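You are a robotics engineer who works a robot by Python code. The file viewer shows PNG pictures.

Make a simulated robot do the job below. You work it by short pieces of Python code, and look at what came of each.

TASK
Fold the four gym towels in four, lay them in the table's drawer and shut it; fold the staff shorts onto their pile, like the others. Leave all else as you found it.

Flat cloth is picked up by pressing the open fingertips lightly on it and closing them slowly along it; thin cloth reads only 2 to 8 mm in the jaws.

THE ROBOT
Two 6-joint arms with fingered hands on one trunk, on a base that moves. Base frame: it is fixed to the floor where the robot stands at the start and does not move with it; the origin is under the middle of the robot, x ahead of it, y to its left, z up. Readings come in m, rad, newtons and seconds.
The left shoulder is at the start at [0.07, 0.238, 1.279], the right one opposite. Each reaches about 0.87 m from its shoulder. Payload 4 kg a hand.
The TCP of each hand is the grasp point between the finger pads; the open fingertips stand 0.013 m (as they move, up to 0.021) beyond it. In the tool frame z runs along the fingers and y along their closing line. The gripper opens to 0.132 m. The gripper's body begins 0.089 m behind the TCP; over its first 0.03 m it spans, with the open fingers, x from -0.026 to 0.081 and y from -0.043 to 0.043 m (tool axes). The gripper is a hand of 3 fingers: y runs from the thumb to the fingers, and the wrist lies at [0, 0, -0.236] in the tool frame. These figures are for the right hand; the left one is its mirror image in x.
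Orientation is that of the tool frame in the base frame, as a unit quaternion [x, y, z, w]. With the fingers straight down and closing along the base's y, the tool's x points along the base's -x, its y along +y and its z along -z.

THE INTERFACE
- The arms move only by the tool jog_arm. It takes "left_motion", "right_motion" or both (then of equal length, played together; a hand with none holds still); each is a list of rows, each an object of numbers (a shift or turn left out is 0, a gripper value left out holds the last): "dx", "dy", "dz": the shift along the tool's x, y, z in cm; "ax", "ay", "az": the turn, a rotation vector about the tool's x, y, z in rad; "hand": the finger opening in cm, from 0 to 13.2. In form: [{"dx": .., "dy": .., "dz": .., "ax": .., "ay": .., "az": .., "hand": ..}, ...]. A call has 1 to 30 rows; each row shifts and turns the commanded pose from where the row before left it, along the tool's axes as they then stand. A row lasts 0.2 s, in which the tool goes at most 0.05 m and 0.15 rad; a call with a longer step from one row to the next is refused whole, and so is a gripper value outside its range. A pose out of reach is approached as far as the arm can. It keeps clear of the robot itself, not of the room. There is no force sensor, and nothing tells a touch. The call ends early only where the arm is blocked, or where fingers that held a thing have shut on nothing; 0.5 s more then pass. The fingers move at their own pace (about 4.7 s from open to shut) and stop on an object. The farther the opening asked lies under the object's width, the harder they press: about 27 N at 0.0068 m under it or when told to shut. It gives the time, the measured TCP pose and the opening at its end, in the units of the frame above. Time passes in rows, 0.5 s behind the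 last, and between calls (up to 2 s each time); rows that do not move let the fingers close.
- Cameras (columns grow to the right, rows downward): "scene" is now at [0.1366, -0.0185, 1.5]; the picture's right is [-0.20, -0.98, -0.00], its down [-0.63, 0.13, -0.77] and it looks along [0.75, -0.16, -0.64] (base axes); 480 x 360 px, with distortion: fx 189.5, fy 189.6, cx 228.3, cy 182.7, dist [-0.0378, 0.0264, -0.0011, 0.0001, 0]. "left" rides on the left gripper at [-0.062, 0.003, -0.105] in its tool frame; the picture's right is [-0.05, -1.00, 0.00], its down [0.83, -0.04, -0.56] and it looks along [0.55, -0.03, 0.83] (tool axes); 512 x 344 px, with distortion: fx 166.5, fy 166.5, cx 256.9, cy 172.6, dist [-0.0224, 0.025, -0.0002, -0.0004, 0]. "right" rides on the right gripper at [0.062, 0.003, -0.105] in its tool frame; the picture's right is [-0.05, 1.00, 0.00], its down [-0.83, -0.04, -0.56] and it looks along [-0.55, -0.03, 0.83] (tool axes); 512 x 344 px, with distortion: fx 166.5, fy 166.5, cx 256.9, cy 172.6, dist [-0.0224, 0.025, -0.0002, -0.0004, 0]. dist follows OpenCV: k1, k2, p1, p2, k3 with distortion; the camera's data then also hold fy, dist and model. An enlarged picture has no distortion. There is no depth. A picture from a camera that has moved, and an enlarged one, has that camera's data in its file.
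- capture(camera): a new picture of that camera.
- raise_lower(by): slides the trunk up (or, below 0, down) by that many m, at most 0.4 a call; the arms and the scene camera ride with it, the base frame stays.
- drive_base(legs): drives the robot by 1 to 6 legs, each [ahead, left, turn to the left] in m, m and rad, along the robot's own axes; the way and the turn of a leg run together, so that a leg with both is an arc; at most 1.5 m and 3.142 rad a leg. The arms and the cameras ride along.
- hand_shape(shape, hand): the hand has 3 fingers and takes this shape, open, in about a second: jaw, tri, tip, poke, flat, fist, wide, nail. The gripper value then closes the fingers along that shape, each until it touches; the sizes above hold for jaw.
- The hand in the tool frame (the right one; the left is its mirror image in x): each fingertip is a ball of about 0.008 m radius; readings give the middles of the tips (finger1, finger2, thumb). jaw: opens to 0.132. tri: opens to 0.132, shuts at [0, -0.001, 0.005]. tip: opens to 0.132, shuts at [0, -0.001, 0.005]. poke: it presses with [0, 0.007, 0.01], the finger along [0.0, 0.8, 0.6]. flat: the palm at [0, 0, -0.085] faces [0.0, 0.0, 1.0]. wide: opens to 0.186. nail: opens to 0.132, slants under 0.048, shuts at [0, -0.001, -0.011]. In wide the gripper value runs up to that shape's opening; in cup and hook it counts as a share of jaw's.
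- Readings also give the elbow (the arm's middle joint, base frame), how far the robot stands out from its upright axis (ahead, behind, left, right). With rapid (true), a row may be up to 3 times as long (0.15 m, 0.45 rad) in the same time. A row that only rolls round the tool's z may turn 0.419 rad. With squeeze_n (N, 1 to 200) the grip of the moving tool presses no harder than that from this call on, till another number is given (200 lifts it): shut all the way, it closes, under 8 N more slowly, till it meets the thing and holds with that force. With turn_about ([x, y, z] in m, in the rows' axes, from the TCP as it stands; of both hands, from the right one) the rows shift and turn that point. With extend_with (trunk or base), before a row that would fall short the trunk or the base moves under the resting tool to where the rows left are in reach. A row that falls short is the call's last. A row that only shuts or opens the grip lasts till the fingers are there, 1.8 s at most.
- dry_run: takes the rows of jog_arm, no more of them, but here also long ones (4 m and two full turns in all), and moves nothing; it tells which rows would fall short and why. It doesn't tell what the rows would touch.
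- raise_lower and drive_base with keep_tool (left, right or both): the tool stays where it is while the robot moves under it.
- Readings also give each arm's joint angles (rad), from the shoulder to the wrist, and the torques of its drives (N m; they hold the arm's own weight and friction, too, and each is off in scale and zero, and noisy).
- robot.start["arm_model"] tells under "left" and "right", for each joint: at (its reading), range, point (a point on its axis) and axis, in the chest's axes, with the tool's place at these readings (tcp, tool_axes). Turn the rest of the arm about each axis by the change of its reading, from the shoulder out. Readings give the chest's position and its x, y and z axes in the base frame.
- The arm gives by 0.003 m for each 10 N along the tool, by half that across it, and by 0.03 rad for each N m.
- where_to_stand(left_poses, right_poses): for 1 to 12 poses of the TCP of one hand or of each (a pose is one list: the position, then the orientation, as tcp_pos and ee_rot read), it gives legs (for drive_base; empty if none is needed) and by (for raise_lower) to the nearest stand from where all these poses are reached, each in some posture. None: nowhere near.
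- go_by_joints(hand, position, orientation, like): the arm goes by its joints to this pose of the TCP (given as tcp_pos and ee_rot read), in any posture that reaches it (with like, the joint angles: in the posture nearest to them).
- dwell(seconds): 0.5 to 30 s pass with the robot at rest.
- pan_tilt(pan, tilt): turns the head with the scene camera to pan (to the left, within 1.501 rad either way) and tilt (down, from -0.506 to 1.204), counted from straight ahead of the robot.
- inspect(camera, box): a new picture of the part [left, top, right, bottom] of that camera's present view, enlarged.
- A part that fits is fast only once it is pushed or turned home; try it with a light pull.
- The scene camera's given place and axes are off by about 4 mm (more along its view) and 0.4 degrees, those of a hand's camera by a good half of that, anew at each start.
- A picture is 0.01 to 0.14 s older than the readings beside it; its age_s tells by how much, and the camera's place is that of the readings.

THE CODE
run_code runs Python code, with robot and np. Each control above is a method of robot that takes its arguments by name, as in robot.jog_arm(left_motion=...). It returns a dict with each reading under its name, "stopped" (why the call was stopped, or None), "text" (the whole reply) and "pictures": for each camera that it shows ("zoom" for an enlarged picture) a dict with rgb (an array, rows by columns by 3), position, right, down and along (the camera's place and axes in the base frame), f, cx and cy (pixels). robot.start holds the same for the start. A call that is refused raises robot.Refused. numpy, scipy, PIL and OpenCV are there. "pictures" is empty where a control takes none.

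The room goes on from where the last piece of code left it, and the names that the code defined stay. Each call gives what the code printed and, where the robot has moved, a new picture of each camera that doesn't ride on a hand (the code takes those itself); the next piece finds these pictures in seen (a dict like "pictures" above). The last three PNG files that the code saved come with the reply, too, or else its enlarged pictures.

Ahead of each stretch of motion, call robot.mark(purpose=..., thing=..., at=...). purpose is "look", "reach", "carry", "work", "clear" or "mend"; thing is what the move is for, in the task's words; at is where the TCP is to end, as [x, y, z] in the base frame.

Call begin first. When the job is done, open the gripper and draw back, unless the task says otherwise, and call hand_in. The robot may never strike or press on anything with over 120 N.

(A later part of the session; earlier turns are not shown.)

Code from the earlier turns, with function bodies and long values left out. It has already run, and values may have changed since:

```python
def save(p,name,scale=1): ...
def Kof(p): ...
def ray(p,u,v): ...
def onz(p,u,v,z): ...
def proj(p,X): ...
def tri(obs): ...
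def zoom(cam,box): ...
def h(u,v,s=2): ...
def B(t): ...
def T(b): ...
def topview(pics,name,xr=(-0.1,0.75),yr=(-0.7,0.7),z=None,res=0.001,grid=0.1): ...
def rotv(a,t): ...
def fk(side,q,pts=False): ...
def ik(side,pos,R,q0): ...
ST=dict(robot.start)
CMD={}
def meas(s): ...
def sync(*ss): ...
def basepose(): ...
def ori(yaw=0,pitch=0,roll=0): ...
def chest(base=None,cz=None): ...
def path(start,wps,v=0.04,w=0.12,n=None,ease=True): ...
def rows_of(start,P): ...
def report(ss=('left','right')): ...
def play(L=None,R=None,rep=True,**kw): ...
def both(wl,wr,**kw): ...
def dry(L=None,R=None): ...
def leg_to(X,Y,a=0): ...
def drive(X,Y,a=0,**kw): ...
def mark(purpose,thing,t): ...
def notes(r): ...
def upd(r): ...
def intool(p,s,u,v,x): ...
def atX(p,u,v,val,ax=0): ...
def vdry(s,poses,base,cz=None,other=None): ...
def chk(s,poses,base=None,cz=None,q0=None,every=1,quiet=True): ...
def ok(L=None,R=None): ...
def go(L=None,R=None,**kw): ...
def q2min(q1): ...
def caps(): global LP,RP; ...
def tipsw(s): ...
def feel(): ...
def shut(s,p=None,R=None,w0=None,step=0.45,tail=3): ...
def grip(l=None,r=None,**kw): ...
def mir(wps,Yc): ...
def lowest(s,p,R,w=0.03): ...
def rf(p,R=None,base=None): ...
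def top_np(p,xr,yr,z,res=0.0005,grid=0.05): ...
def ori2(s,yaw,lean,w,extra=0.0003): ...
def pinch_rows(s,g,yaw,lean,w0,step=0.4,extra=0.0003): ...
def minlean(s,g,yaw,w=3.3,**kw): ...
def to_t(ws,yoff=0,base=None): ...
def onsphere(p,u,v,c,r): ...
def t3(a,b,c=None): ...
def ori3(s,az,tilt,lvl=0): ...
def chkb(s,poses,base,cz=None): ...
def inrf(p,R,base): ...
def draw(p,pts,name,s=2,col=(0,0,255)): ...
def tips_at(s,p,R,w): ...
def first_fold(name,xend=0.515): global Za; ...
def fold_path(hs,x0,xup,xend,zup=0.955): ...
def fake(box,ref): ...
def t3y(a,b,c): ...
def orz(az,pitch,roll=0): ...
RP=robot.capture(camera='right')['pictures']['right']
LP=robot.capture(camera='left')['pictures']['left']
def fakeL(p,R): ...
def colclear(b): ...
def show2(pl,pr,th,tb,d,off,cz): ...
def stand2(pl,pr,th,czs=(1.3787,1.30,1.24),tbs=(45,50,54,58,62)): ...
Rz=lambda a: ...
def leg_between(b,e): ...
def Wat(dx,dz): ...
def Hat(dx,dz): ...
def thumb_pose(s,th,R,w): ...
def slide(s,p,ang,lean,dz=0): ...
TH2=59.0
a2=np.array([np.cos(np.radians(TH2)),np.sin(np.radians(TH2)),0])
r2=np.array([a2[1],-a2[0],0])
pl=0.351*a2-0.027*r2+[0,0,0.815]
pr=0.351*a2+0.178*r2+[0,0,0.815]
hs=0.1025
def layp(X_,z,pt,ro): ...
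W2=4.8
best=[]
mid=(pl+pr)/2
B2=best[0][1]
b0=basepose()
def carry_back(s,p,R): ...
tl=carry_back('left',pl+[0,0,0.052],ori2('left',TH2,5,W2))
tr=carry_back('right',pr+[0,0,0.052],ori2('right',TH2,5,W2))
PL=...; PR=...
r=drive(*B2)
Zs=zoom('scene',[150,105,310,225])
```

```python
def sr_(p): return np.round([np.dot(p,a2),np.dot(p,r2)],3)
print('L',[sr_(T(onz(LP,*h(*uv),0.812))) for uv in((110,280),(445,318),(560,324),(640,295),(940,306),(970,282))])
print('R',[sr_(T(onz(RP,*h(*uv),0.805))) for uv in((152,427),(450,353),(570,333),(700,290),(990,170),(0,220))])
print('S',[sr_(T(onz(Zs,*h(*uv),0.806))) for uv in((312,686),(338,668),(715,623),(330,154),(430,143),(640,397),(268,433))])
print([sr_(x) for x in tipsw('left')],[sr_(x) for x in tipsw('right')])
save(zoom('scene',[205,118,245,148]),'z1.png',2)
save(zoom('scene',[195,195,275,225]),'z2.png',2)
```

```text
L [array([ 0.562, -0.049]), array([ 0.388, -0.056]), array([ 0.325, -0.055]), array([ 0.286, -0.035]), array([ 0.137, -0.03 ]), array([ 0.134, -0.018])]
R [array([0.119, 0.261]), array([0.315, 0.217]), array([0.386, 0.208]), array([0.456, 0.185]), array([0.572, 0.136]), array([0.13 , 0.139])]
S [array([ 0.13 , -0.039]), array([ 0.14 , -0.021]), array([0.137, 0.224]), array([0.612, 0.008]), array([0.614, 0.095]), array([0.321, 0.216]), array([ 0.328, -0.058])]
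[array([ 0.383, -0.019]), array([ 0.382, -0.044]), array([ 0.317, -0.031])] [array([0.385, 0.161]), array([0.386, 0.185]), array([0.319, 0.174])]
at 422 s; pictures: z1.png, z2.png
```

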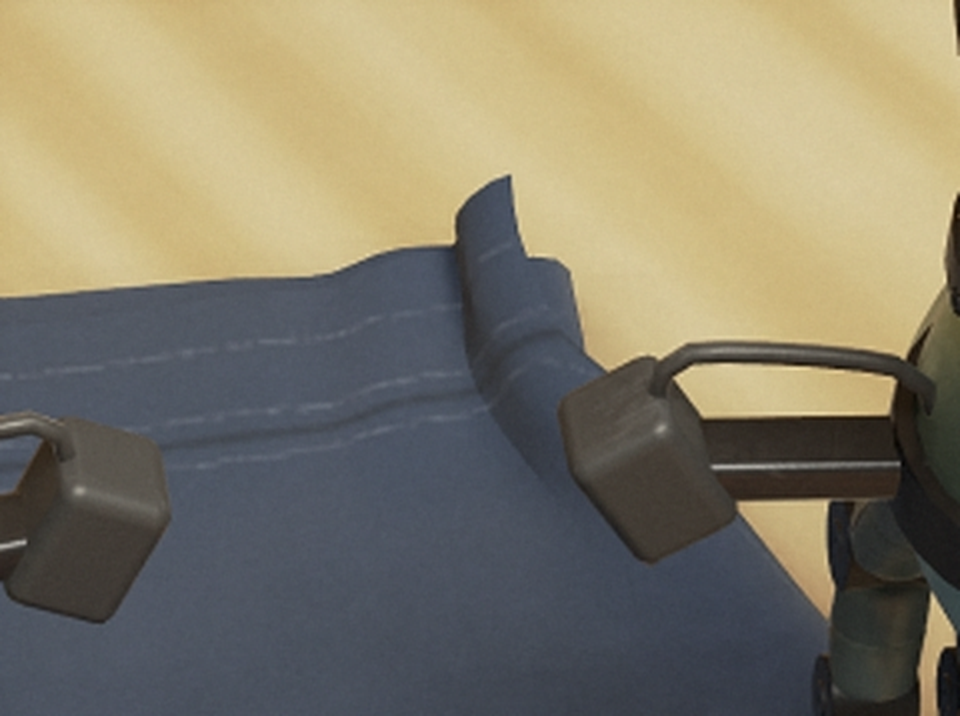

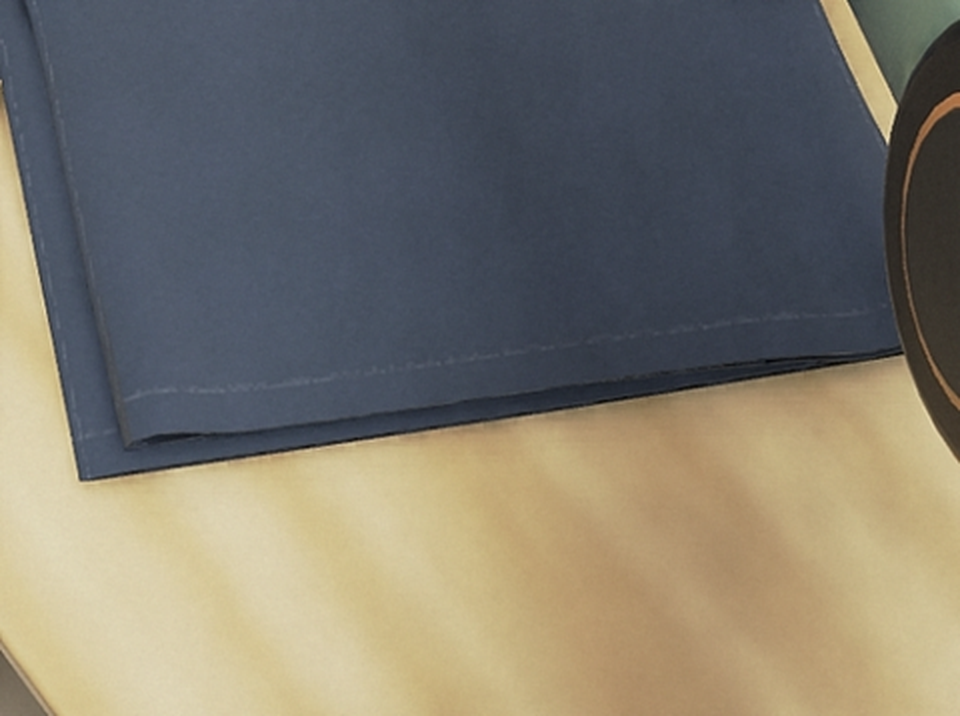

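```python
gl=0.354*a2-0.021*r2+[0,0,0.8150];gr=0.354*a2+0.172*r2+[0,0,0.8150]
LL=minlean('left',gl,TH2,W2);LR=minlean('right',gr,TH2,W2);print(LL,LR)
LL=max(LL,4);LR=max(LR,4)
PL=path(CMD['left'],[(gl+[0,0,0.014],ori2('left',TH2,LL,W2),W2),(gl,ori2('left',TH2,LL,W2),W2)],n=6)
PR=path(CMD['right'],[(gr+[0,0,0.014],ori2('right',TH2,LR,W2),W2),(gr,ori2('right',TH2,LR,W2),W2)],n=6)
PL+=[PL[-1]]+pinch_rows('left',gl,TH2,LL,W2);PR+=[PR[-1]]+pinch_rows('right',gr,TH2,LR,W2)
print(chk('left',PL),chk('right',PR))
# the lift that follows, tested now
hs=0.0965;c2=(gl+gr)/2
def lift_wps(s):
    g=gl if s=='left' else gr;sg=-1 if s=='left' else 1;L=LL if s=='left' else LR
    return [(g+[0,0,0.035],orz(TH2,5,sg*(L+2))),(g+[0,0,0.10],orz(TH2,12,sg*(L+7))),(g+[0,0,0.16],orz(TH2,22,sg*(L+11)))]
for s in('left','right'): print(chk(s,path([gl if s=='left' else gr,ori2(s,TH2,LL if s=='left' else LR,1.0),0],lift_wps(s),v=0.02)))
mark('reach','staff shorts',gr)
go(PL,PR)
caps()
Zs=zoom('scene',[150,105,310,225]);save(Zs,'z1.png',2)
```

```text
0 0
err 0.000 lim 0.18 body 0.02 step 0.04 err 0.000 lim 0.15 body 0.03 step 0.05
err 0.000 lim 0.16 body -0.04 step 0.09
err 0.000 lim 0.15 body 0.01 step 0.11
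left pos [0.163  0.3154 0.8165] err mm [-1.3  1.1  1.5] rot [-0.002 -0.002 -0.004] w 0.0115 q [ 0.62 -0.22  1.07 -0.13 -1.6   0.25]
right pos [0.3283 0.2165 0.817 ] err mm [-1.5  1.7  2. ] rot [ 0.001 -0.004  0.003] w 0.013 q [ 0.79 -0.25  0.76 -0.11 -1.48  0.03]
base [-0.1358 -0.2331  0.8925] chest z 1.2815 t 427.3
at 428 s; pictures: scene, l.png, r.png, z1.png
```

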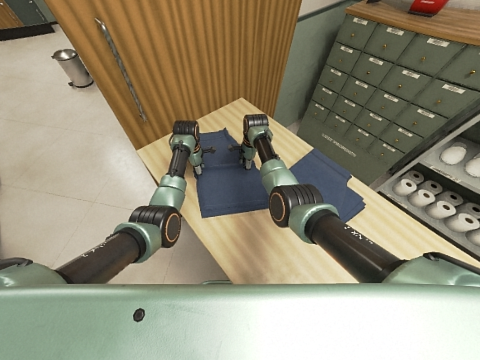

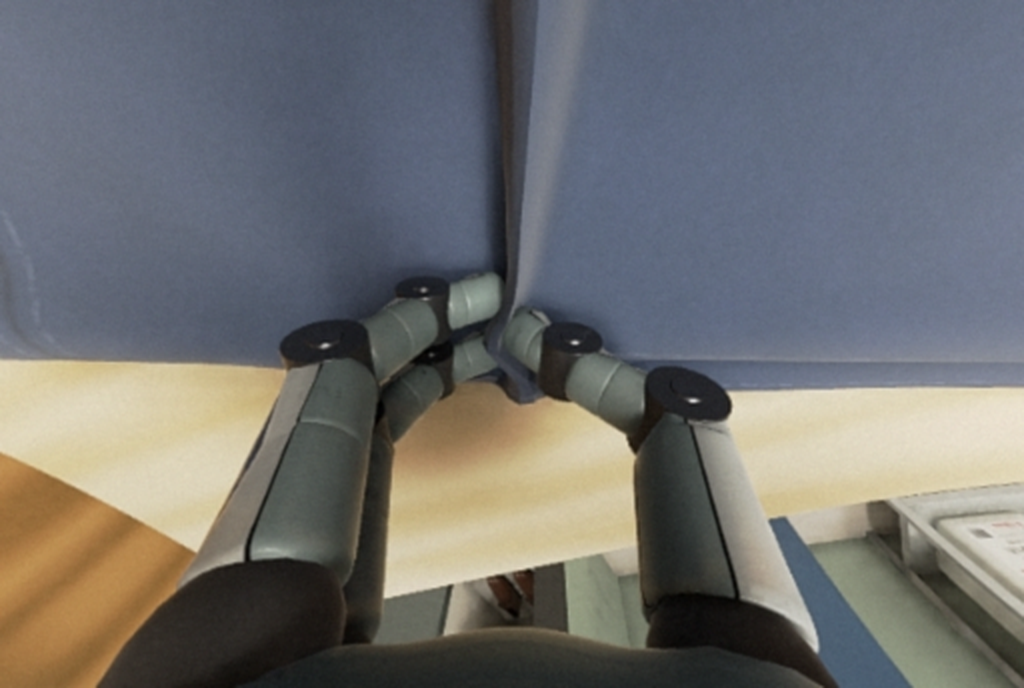

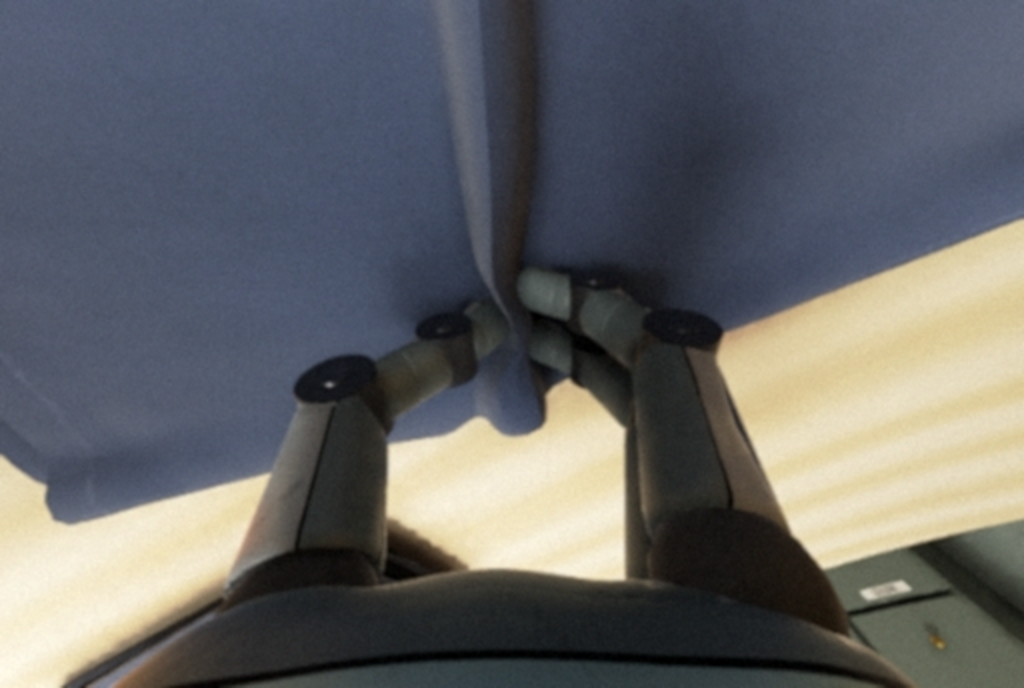

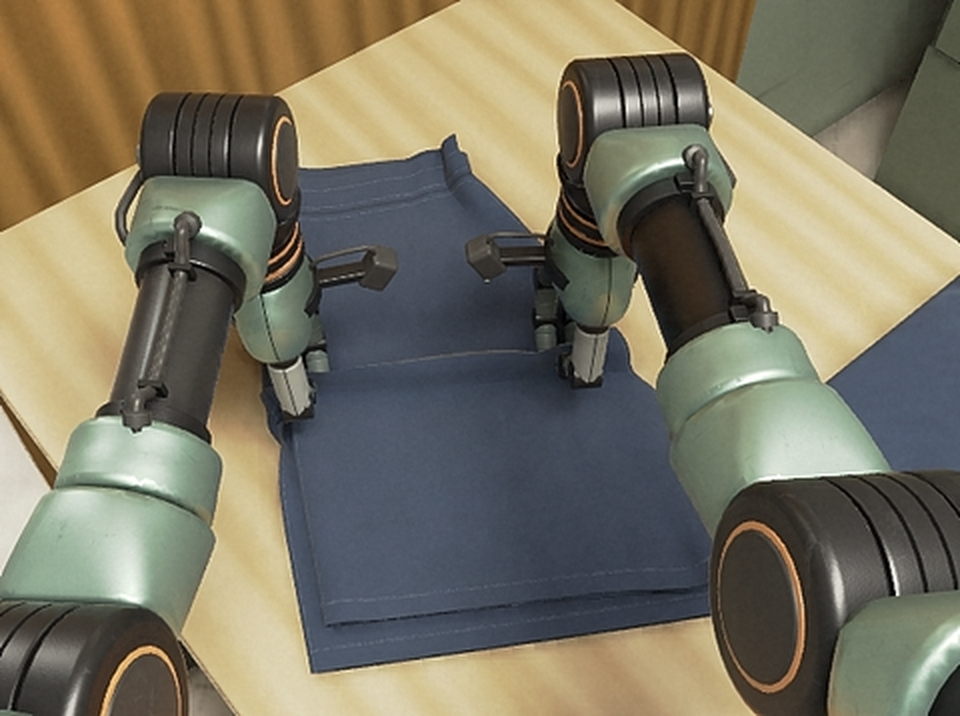

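```python
print({k:v for k,v in ST.items() if k not in('text','pictures')})
print('S',[sr_(T(onz(Zs,*h(*uv),0.806))) for uv in((311,672),(326,627),(708,615),(708,590),(330,164),(420,155))])
save(zoom('scene',[190,160,275,224]),'z1.png',2)
save(zoom('left',[200,130,320,220]),'z2.png',2)
save(zoom('right',[200,130,320,230]),'z3.png',2)
```

```text
{'stopped': None, 'clock': 427.3, 'left_tcp_pos': [0.9775, 0.2088, 0.8165], 'left_ee_rot': [0.394, 0.918, 0.022, 0.049], 'left_gripper_width': 0.0115, 'left_shape': 'jaw', 'left_fingertips': [[-0.0112, 0.0105, 0.0034], [0.0111, 0.0095, 0.0041], [0.0002, -0.0037, -0.0009]], 'left_joint angles': [0.616, -0.22, 0.0, 1.066, -0.127, -1.597, 0.246], 'left_joint torques': [11.79, -2.46, 0.15, 4.27, -0.04, -0.21, -0.02], 'left_elbow': [0.673, 0.055, 1.044], 'right_tcp_pos': [1.1113, 0.0703, 0.817], 'right_ee_rot': [0.388, 0.92, 0.051, -0.015], 'right_gripper_width': 0.013, 'right_shape': 'jaw', 'right_fingertips': [[0.0125, 0.0117, 0.0039], [-0.0124, 0.0117, 0.0034], [0.0002, -0.0079, 0.0012]], 'right_joint angles': [0.792, -0.251, 0.0, 0.756, -0.112, -1.478, 0.031], 'right_joint torques': [14.7, -2.74, -0.3, 3.99, -0.12, 0.22, 0.01], 'right_elbow': [0.893, -0.187, 1.085], 'trunk travel left (down, up)': [-0.727, 0.213], 'robot x, y, heading': [0.5461, -0.2429, 0.629], 'stands out': [0.7, 0.27, 0.3, 0.3], 'chest position': [0.5495, -0.2404, 1.2815], 'chest axes': [[0.8112, 0.5848, -0.002], [-0.5848, 0.8112, 0.0], [0.0016, 0.0012, 1.0]], 'head pan, tilt': [0.0, 1.0], 'arm_model': {'left': {'at': [0.09739, -0.00017, 0.0, 1.89613, 0.00035, -1.99229, 1.57115], 'range': [[-1.15192, 2.96706], [-0.40143, 2.56563], [0.0, 0.0], [0.03491, 2.51327], [-2.86234, 2.86234], [-2.00713, 2.00713], [-3.00197, 3.00197]], 'point': [[0.0681, 0.1687, 0.0004],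 [0.0681, 0.2385, 0.0004], [0.0776, 0.2384, -0.0953], [0.1295, 0.2382, -0.3156], [0.2338, 0.2382, -0.3014], [0.4293, 0.2383, -0.2131], [0.4294, 0.2382, -0.2681]], 'axis': [[0.0, -1.0, 0.0006], [0.9951, 0.0001, 0.0987], [0.0, 0.0, 0.0], [0.0, -1.0, 0.0008], [-0.9114, -0.0003, -0.4115], [-0.0001, -1.0, 0.001], [-0.0026, 0.001, 1.0]], 'slides': [False, False, False, False, False, False, False], 'tcp': [0.4299, 0.2381, -0.4494], 'tool_axes': [[-1.0, -0.0002, -0.0026], [-0.0002, 1.0, -0.001], [0.0026, -0.001, -1.0]]}, 'right': {'at': [-0.29234, 0.68434, 0.0, 2.16822, 0.66375, -1.75004, -1.20218], 'range': [[-1.15192, 2.96706], [-0.40143, 2.56563], [0.0, 0.0], [0.03491, 2.51327], [-2.86234, 2.86234], [-2.00713, 2.00713], [-3.00197, 3.00197]], 'point': [[0.0681, -0.1671, 0.0006], [0.0681, -0.2369, 0.0007], [0.0467, -0.2977, -0.0707], [0.0255, -0.4397, -0.2457], [0.1287, -0.4194, -0.2507], [0.3254, -0.3431, -0.212], [0.3255, -0.3431, -0.267]], 'axis': [[0.0, -1.0, 0.0006], [-0.958, 0.0002, 0.2868], [0.0, 0.0, 0.0], [0.1813, -0.7744, 0.6061], [0.9171, 0.3557, 0.1801], [0.3616, -0.9323, 0.0002], [0.0019, 0.0006, -1.0]], 'slides': [False, False, False, False, False, False, False], 'tcp': [0.3259, -0.343, -0.4484], 'tool_axes': [[-1.0, -0.0014, -0.0019], [-0.0014, 1.0, 0.0006], [0.0019, 0.0006, -1.0]]}}, 'right hand out of reach, approached as far as the arm can': "row 18 (row 18: the arm would meet the robot's body; short by 0.006 m and 0.035 rad)", "right joints allow a turn about the tool's z of": [2.967, -2.967], "left joints allow a turn about the tool's z of": [3.142, -2.618], 'stopped in leg 1': "the robot was blocked (the scanner: something stands in the base's way); the commanded pose is now the measured one", 'stopped in row 3 (left hand)': 'the held thing left the tool; the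 commanded pose is now the measured one'}
S [array([ 0.139, -0.041]), array([ 0.169, -0.029]), array([0.143, 0.22 ]), array([0.16 , 0.224]), array([0.6  , 0.006]), array([0.601, 0.083])]
at 428 s; pictures: z1.png, z2.png, z3.png
```

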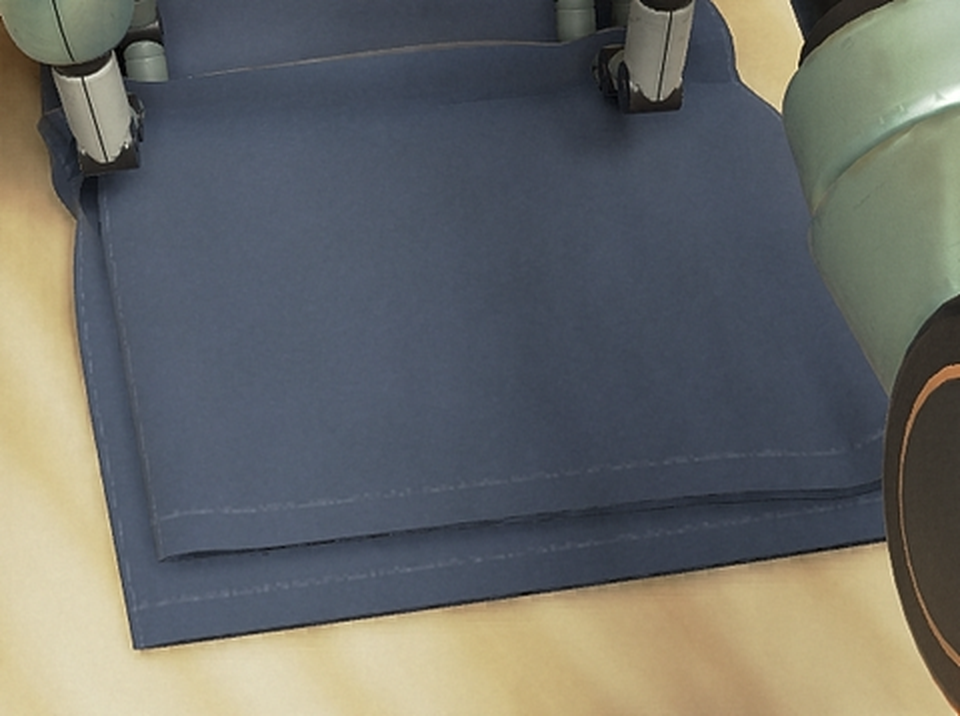

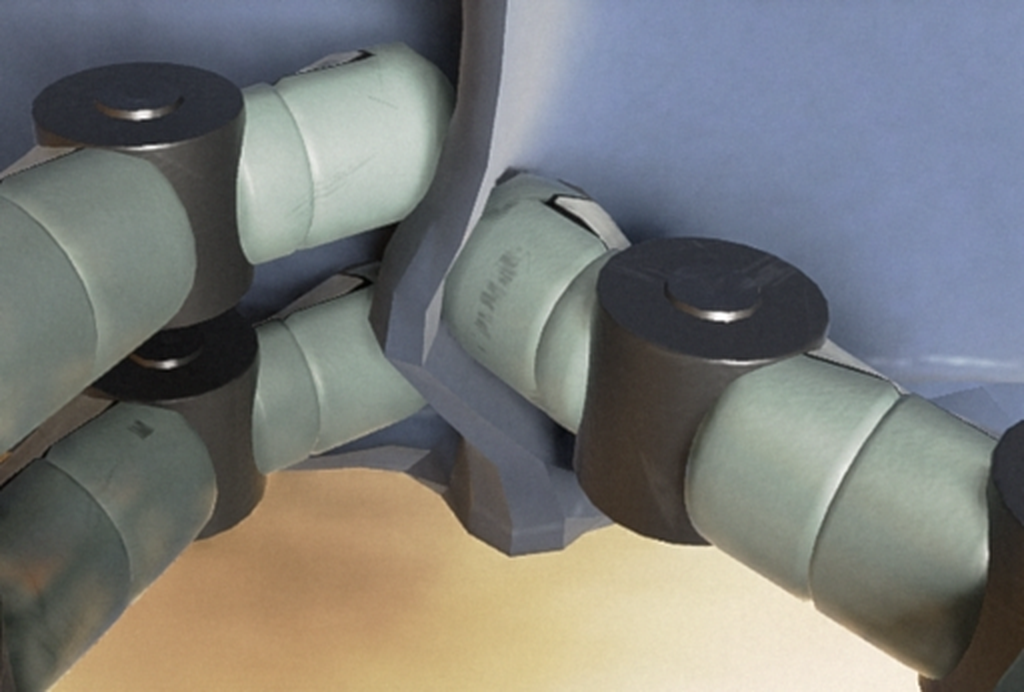

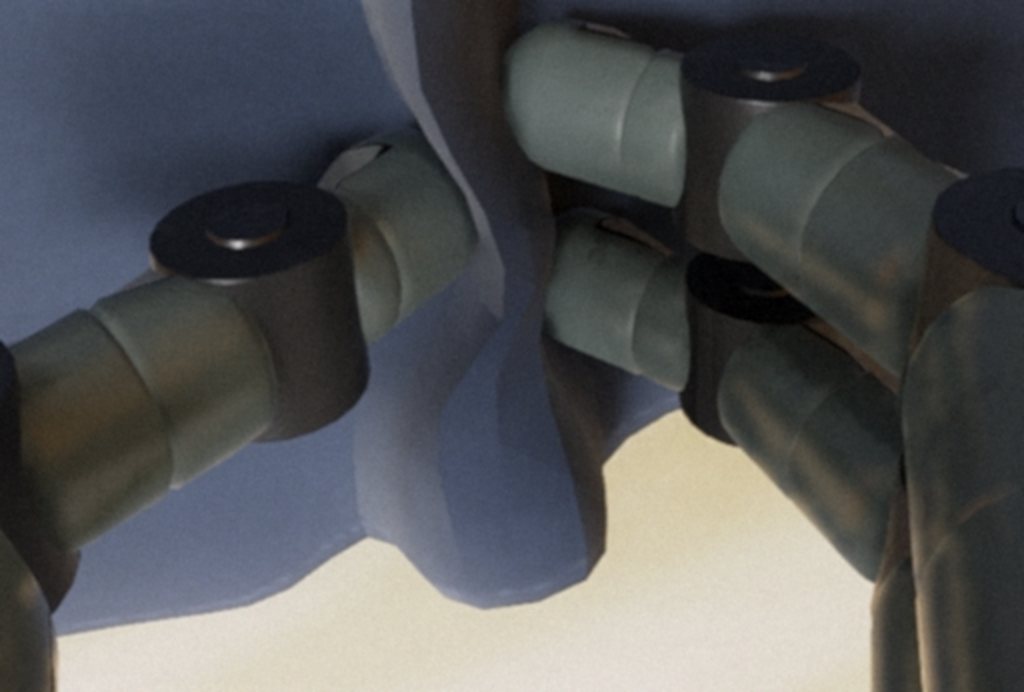

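```python
def lift_wps(s):
    g=gl if s=='left' else gr;sg=-1 if s=='left' else 1;L=LL if s=='left' else LR
    return [(g+[0,0,0.025],orz(TH2,4,sg*(L+3))),(g+[0,0,0.07],orz(TH2,7,sg*(L+8)))]
PL,PR=both(lift_wps('left'),lift_wps('right'),v=0.014,w=0.05)
print(len(PL),chk('left',PL),chk('right',PR))
mark('work','staff shorts',gr+[0,0,0.28])
go(PL,PR)
caps()
Zs=zoom('scene',[150,105,310,225]);save(Zs,'z1.png',2)
```

```text
6 err 0.000 lim 0.18 body 0.02 step 0.06 err 0.000 lim 0.16 body 0.04 step 0.07
left pos [0.163  0.3155 0.8848] err mm [-1.3  1.2 -0.2] rot [-0.001 -0.003  0.003] w 0.01 q [ 0.58 -0.19  1.34  0.02 -1.76  0.23]
right pos [0.3278 0.2158 0.8849] err mm [-2.   0.9 -0.1] rot [-0.    -0.004 -0.003] w 0.0118 q [ 0.74 -0.22  1.06  0.04 -1.69 -0.  ]
base [-0.1358 -0.2331  0.8925] chest z 1.2814 t 429.4
at 430 s; pictures: scene, l.png, r.png, z1.png
```

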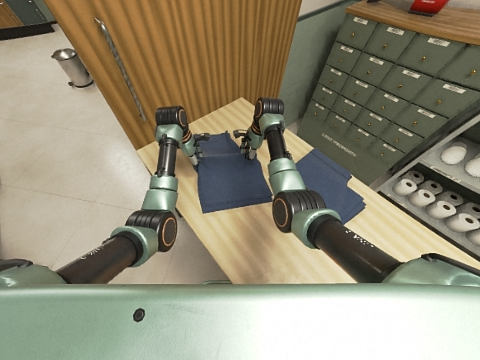

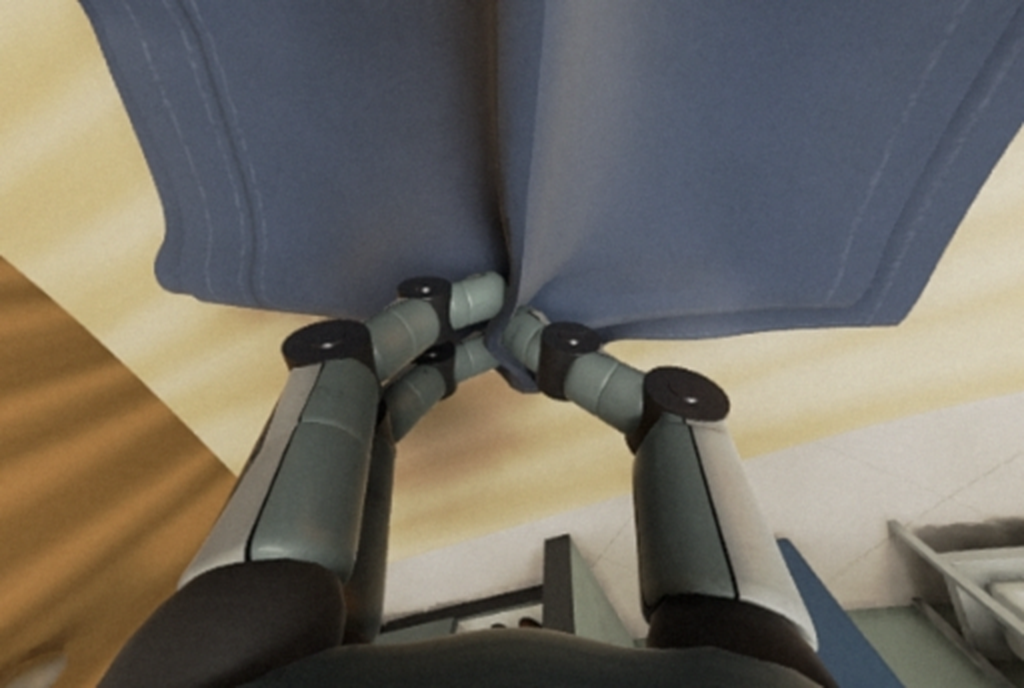

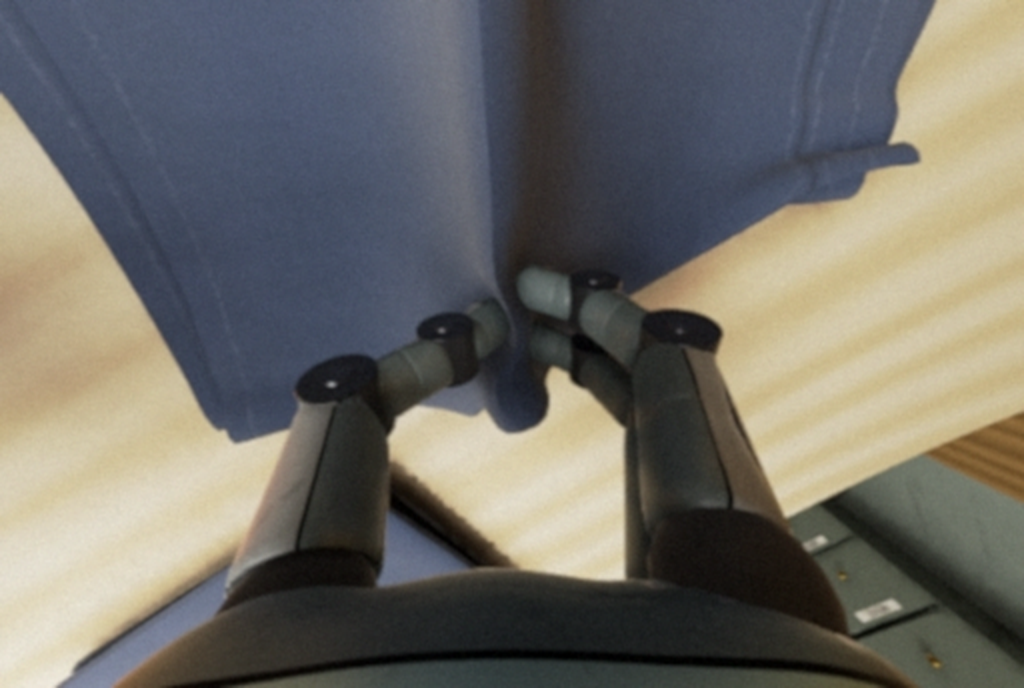

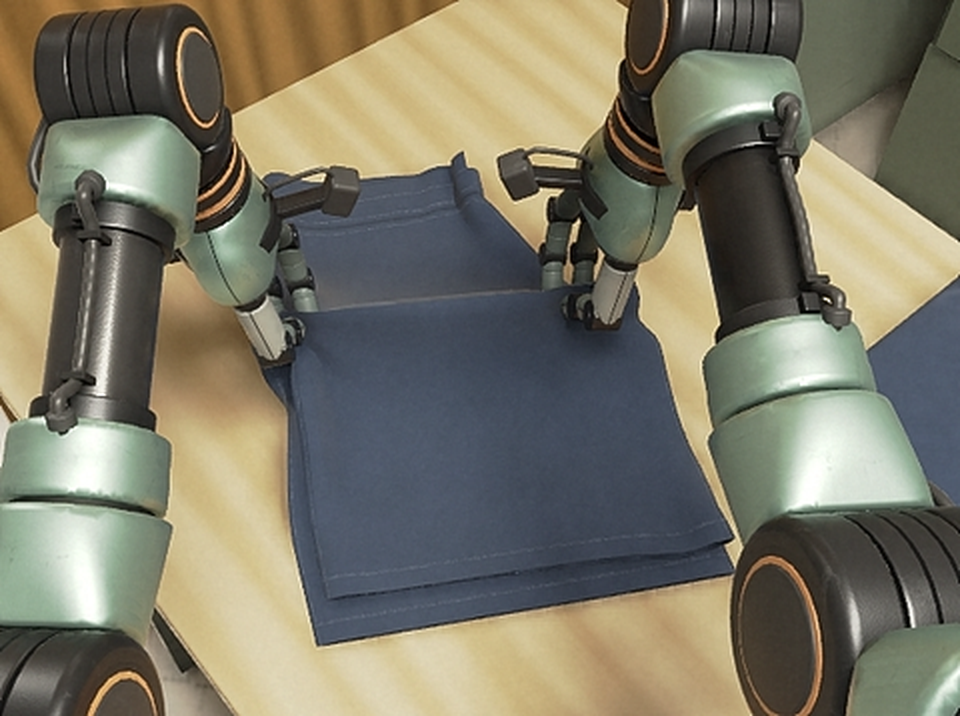

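```python
save(zoom('scene',[235,140,280,205]),'z1.png',2)
save(zoom('left',[230,140,330,215]),'z2.png',2)
save(zoom('right',[180,140,320,240]),'z3.png',2)
print(ST['left_joint torques'],ST['right_joint torques'],ST['left_gripper_width'],ST['right_gripper_width'])
```

```text
[13.42, -1.92, -0.34, 6.43, 0.06, -0.07, -0.08] [17.35, -2.89, -0.44, 5.63, -0.05, 0.33, 0.02] 0.01 0.0118
at 430 s; pictures: z1.png, z2.png, z3.png
```

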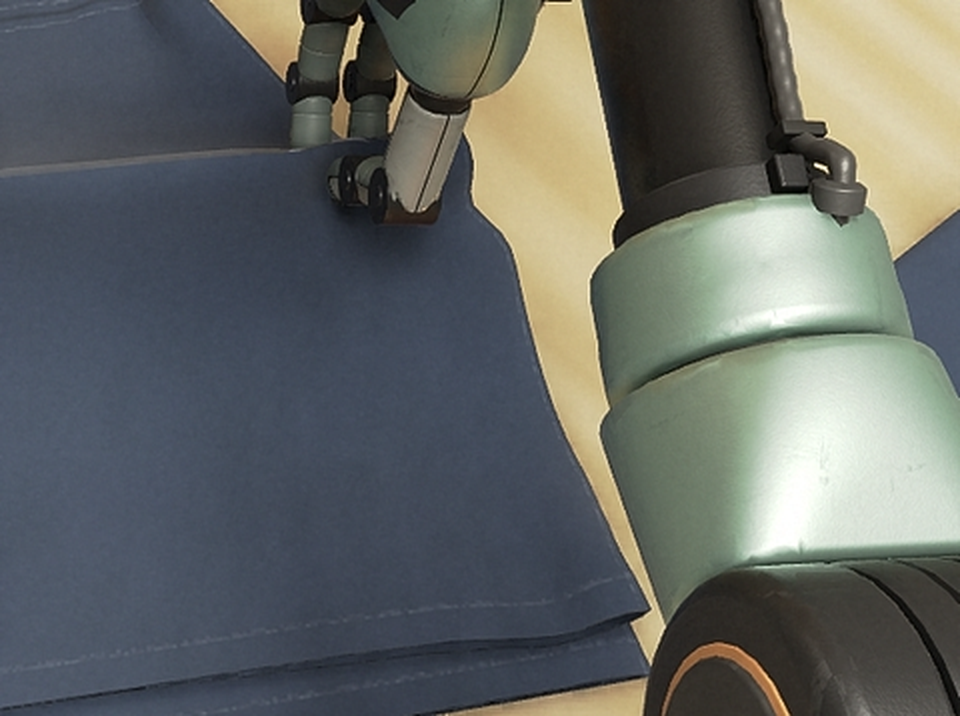

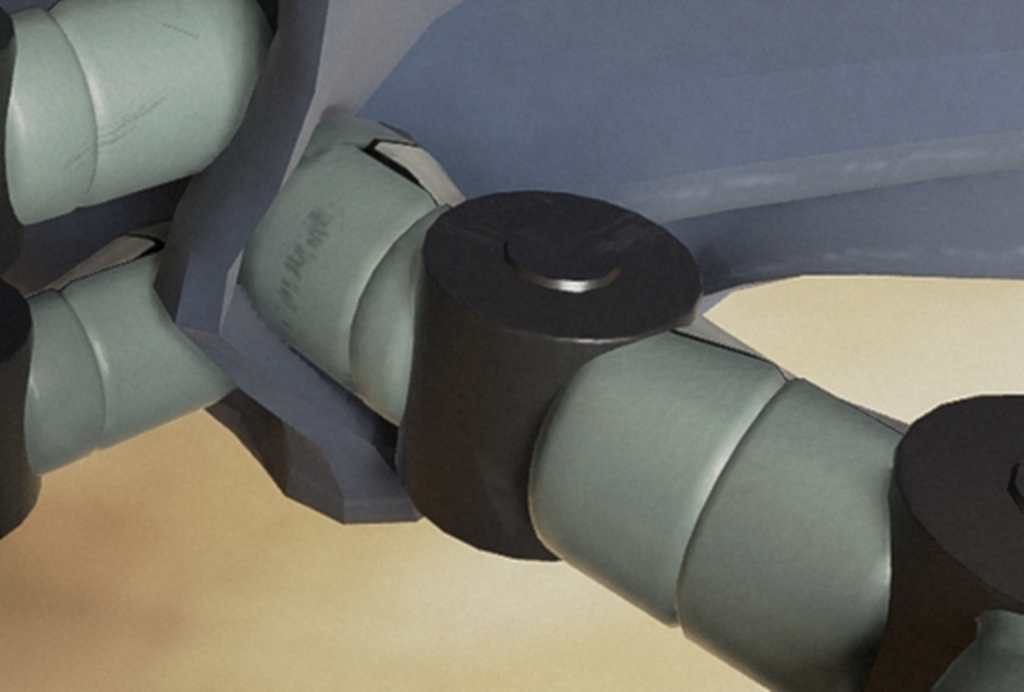

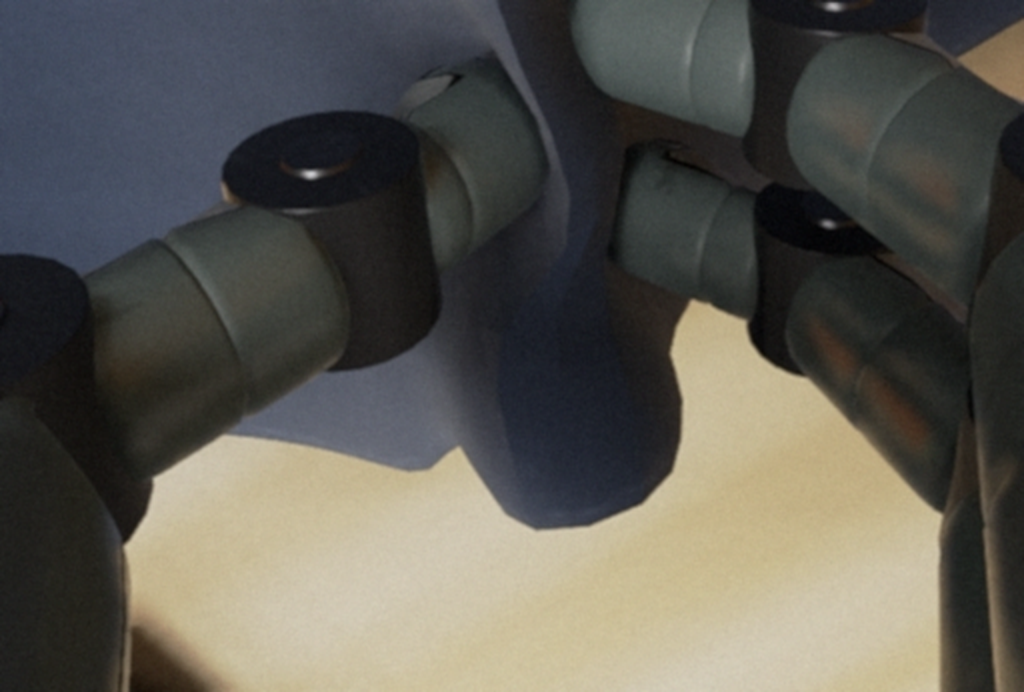

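```python
r=upd(robot.raise_lower(by=0.11));sync();print(r.get('stopped'));report()
caps()
Zs=zoom('scene',[150,125,310,245]);save(Zs,'z1.png',2)
```

```text
None
left pos [0.1631 0.3162 0.9933] err mm [0. 0. 0.] rot [0. 0. 0.] w 0.0095 q [ 0.58 -0.19  1.34  0.02 -1.76  0.23]
right pos [0.3282 0.2162 0.9939] err mm [0. 0. 0.] rot [0. 0. 0.] w 0.0118 q [ 0.74 -0.22  1.06  0.04 -1.69 -0.  ]
base [-0.1358 -0.2331  0.8925] chest z 1.3909 t 431.6
at 432 s; pictures: scene, l.png, r.png, z1.png
```

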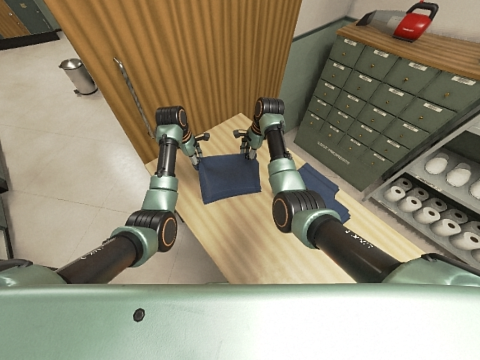

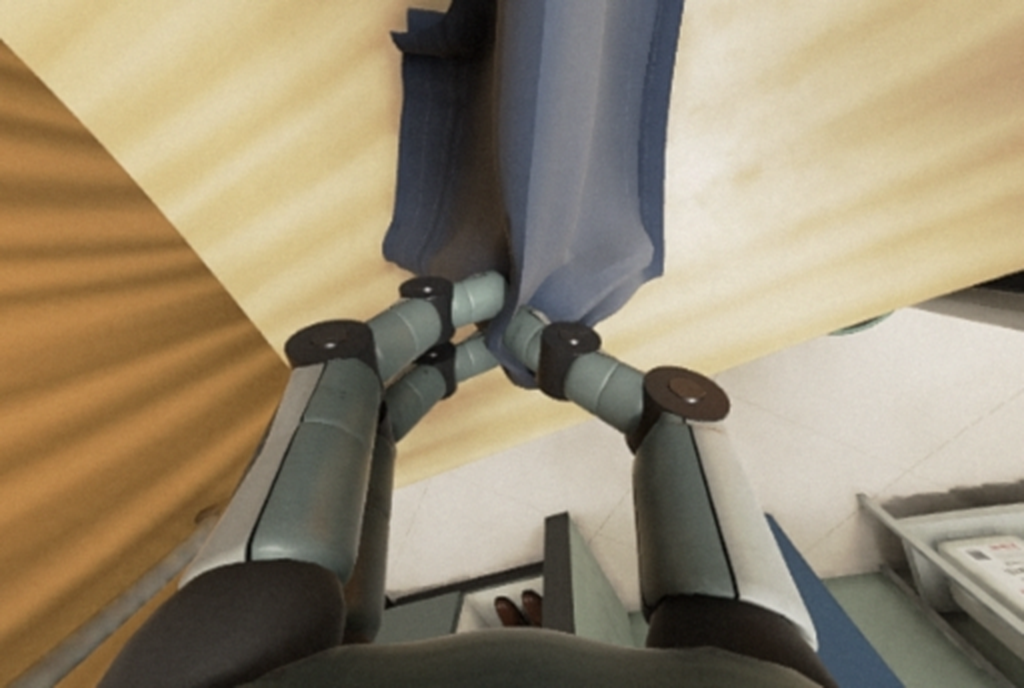

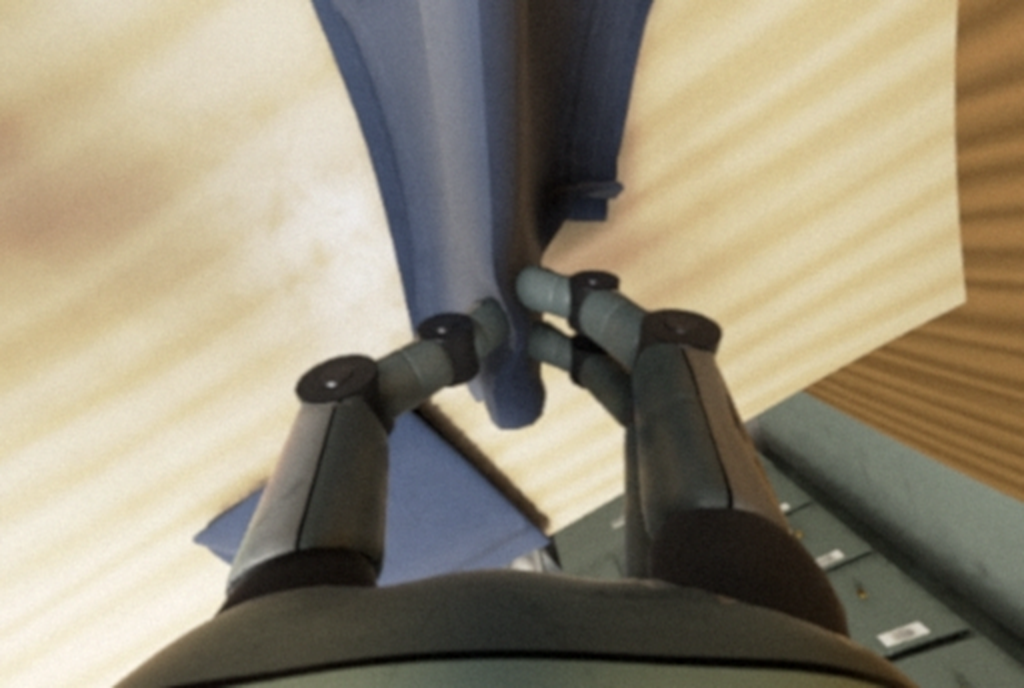

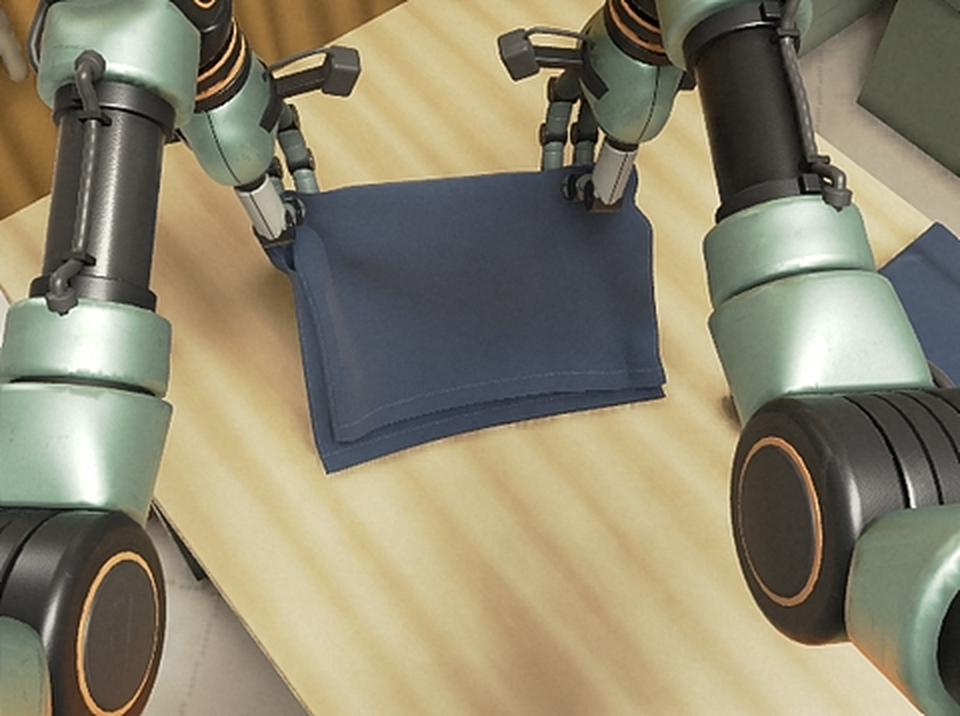

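```python
hs=np.linalg.norm((meas('left')[0]-meas('right')[0])[:2])/2+0.0005;print(hs)
b0=basepose()
wr=[(CMD['right'][0]+[0.004,0.006,0.06],orz(TH2-1,14,12)),rf([0.72,-hs,1.105],ori(0,26,12))]
wl=[(CMD['left'][0]+[0.006,0.007,0.06],orz(TH2-1,14,-14)),rf([0.72,hs,1.105],ori(0,26,-12))]
PL,PR=both(wl,wr,v=0.022,w=0.08)
d_=[np.linalg.norm(a[0]-b[0]) for a,b in zip(PL,PR)]
print(len(PL),chk('left',PL),chk('right',PR),min(d_),max(d_))
mark('carry','staff shorts',[0.64,-0.15,1.105])
go(PL,PR)
r=drive(-0.08,-0.054,0.012);print(r.get('stopped'));report()
caps()
Zs=zoom('scene',[150,90,310,210]);save(Zs,'z1.png',2)
```

```text
0.09697427118149167
10 err 0.000 lim 0.19 body 0.03 step 0.10 err 0.000 lim 0.15 body 0.02 step 0.08 0.19059464402832285 0.1939485423629833
left pos [0.2405 0.387  1.106 ] err mm [ 0.1 -1.4  1. ] rot [-0.002 -0.001 -0.001] w 0.006 q [ 0.81 -0.2   1.24  0.02 -1.58  0.07]
right pos [0.3917 0.2662 1.1063] err mm [ 0.3 -0.5  1.3] rot [ 0.002  0.002 -0.003] w 0.0115 q [ 0.82 -0.21  1.22  0.02 -1.57  0.07]
base [-0.1358 -0.2331  0.8925] chest z 1.3909 t 434.8
base [-0.0783 -0.0529  0.0095]
None
left pos [0.638  0.0533 1.106 ] err mm [0. 0. 0.] rot [0. 0. 0.] w 0.006 q [ 0.81 -0.2   1.23  0.02 -1.58  0.07]
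right pos [ 0.6413 -0.1397  1.1057] err mm [0. 0. 0.] rot [0. 0. 0.] w 0.0107 q [ 0.82 -0.21  1.22  0.02 -1.57  0.07]
base [-0.0783 -0.0529  0.0095] chest z 1.3909 t 438.2
at 439 s; pictures: scene, l.png, r.png, z1.png
```

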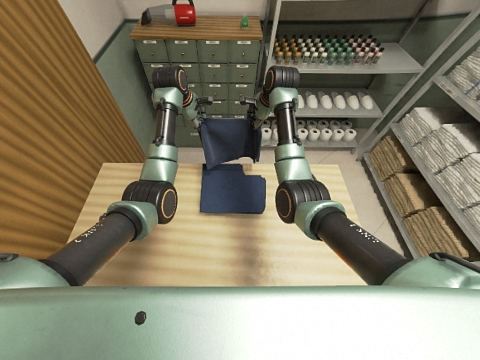

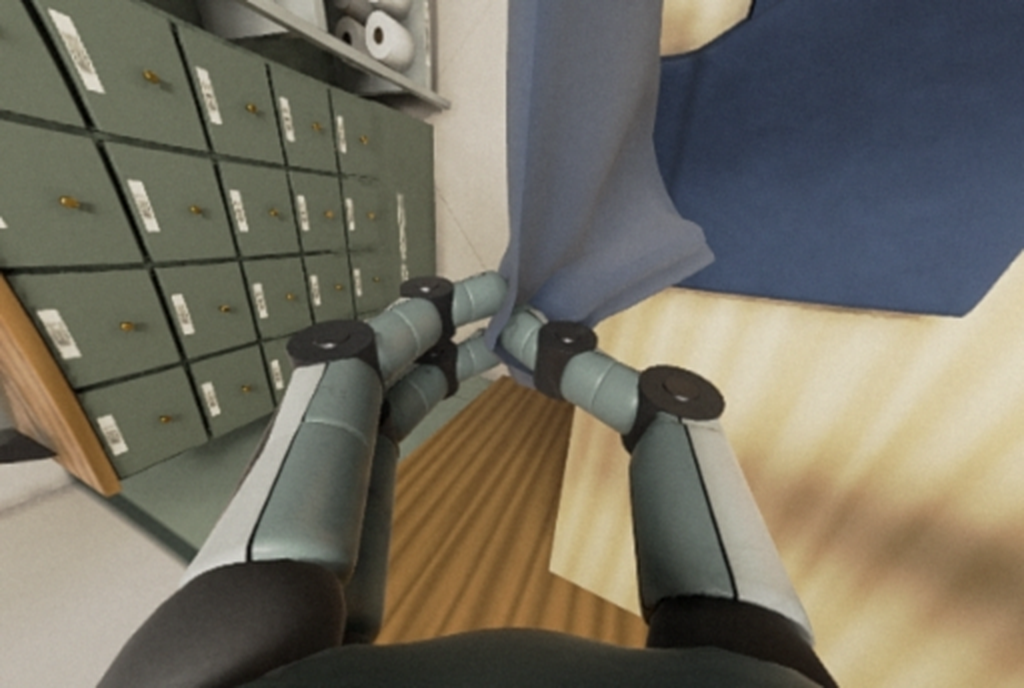

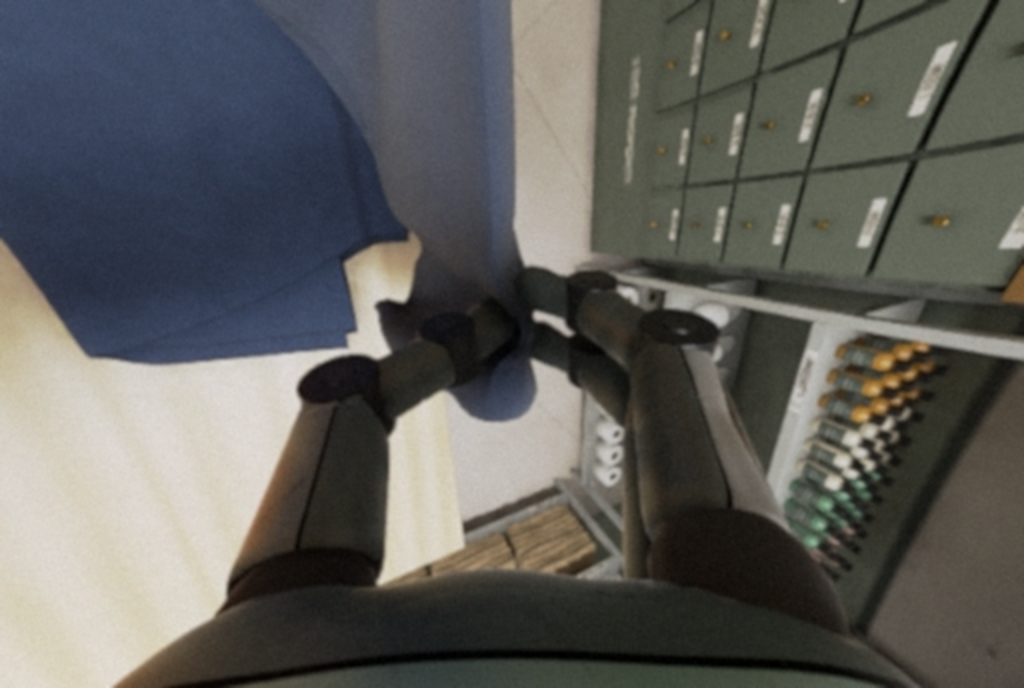

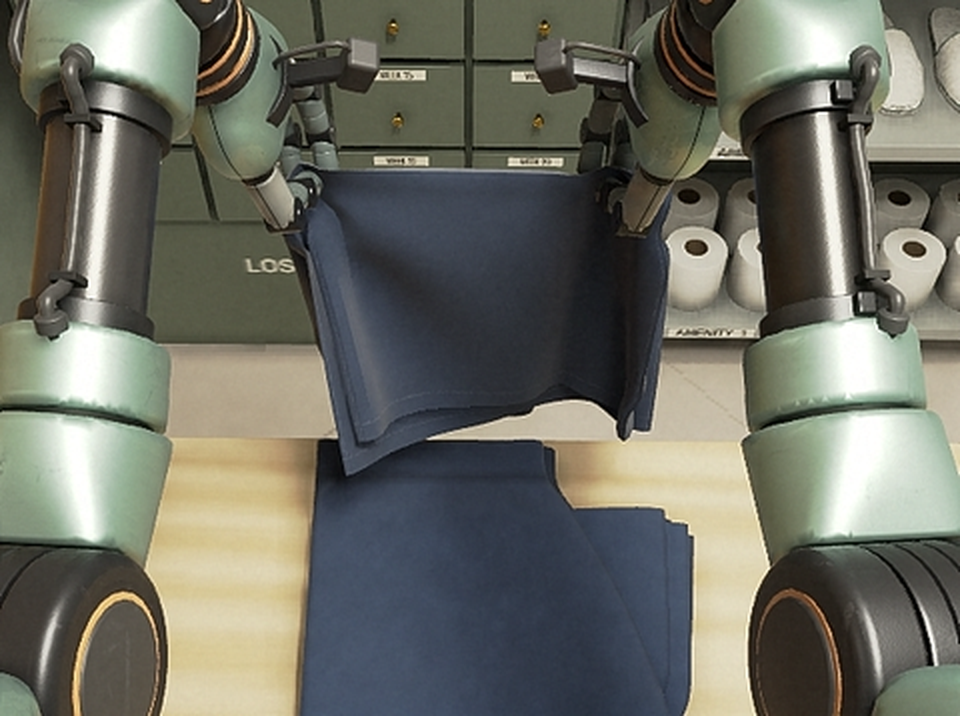

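```python
for n,o in(('hem left',[(Zs,*h(347,475)),(LP,*h(714,260))]),('flute',[(Zs,*h(625,438)),(RP,*h(378,305))])):
    x_,e=tri(o);print(n,T(x_).round(3),e)
print('pile by L',[T(onz(LP,*h(*uv),0.834)).round(3) for uv in((963,316),(680,287))],'R',[T(onz(RP,*h(*uv),0.828)).round(3) for uv in((408,238),(92,355),(355,331))])
for X_,z,pt in((0.72,1.06,38),(0.73,1.0,44),(0.72,0.99,42),(0.73,0.98,48)):
    print(X_,z,pt,chk('right',[(np.array([X_,-0.15,z]),ori(0,pt,13))]))
save(zoom('scene',[190,110,275,174]),'z1.png',2)
```

```text
hem left [0.56  0.044 0.897] [0.0045, 0.0045]
flute [ 0.605 -0.17   0.889] [0.0022, 0.0022]
pile by L [array([0.384, 0.069, 0.834]), array([0.577, 0.074, 0.834])] R [array([ 0.649, -0.119,  0.828]), array([ 0.388, -0.197,  0.828]), array([ 0.579, -0.211,  0.828])]
0.72 1.06 38 err 0.000 lim 0.26 body 0.17 step 0.00
0.73 1.0 44 err 0.000 lim 0.26 body 0.17 step 0.00
0.72 0.99 42 err 0.000 lim 0.26 body 0.16 step 0.00
0.73 0.98 48 err 0.000 lim 0.27 body 0.16 step 0.00
at 441 s; pictures: z1.png
```

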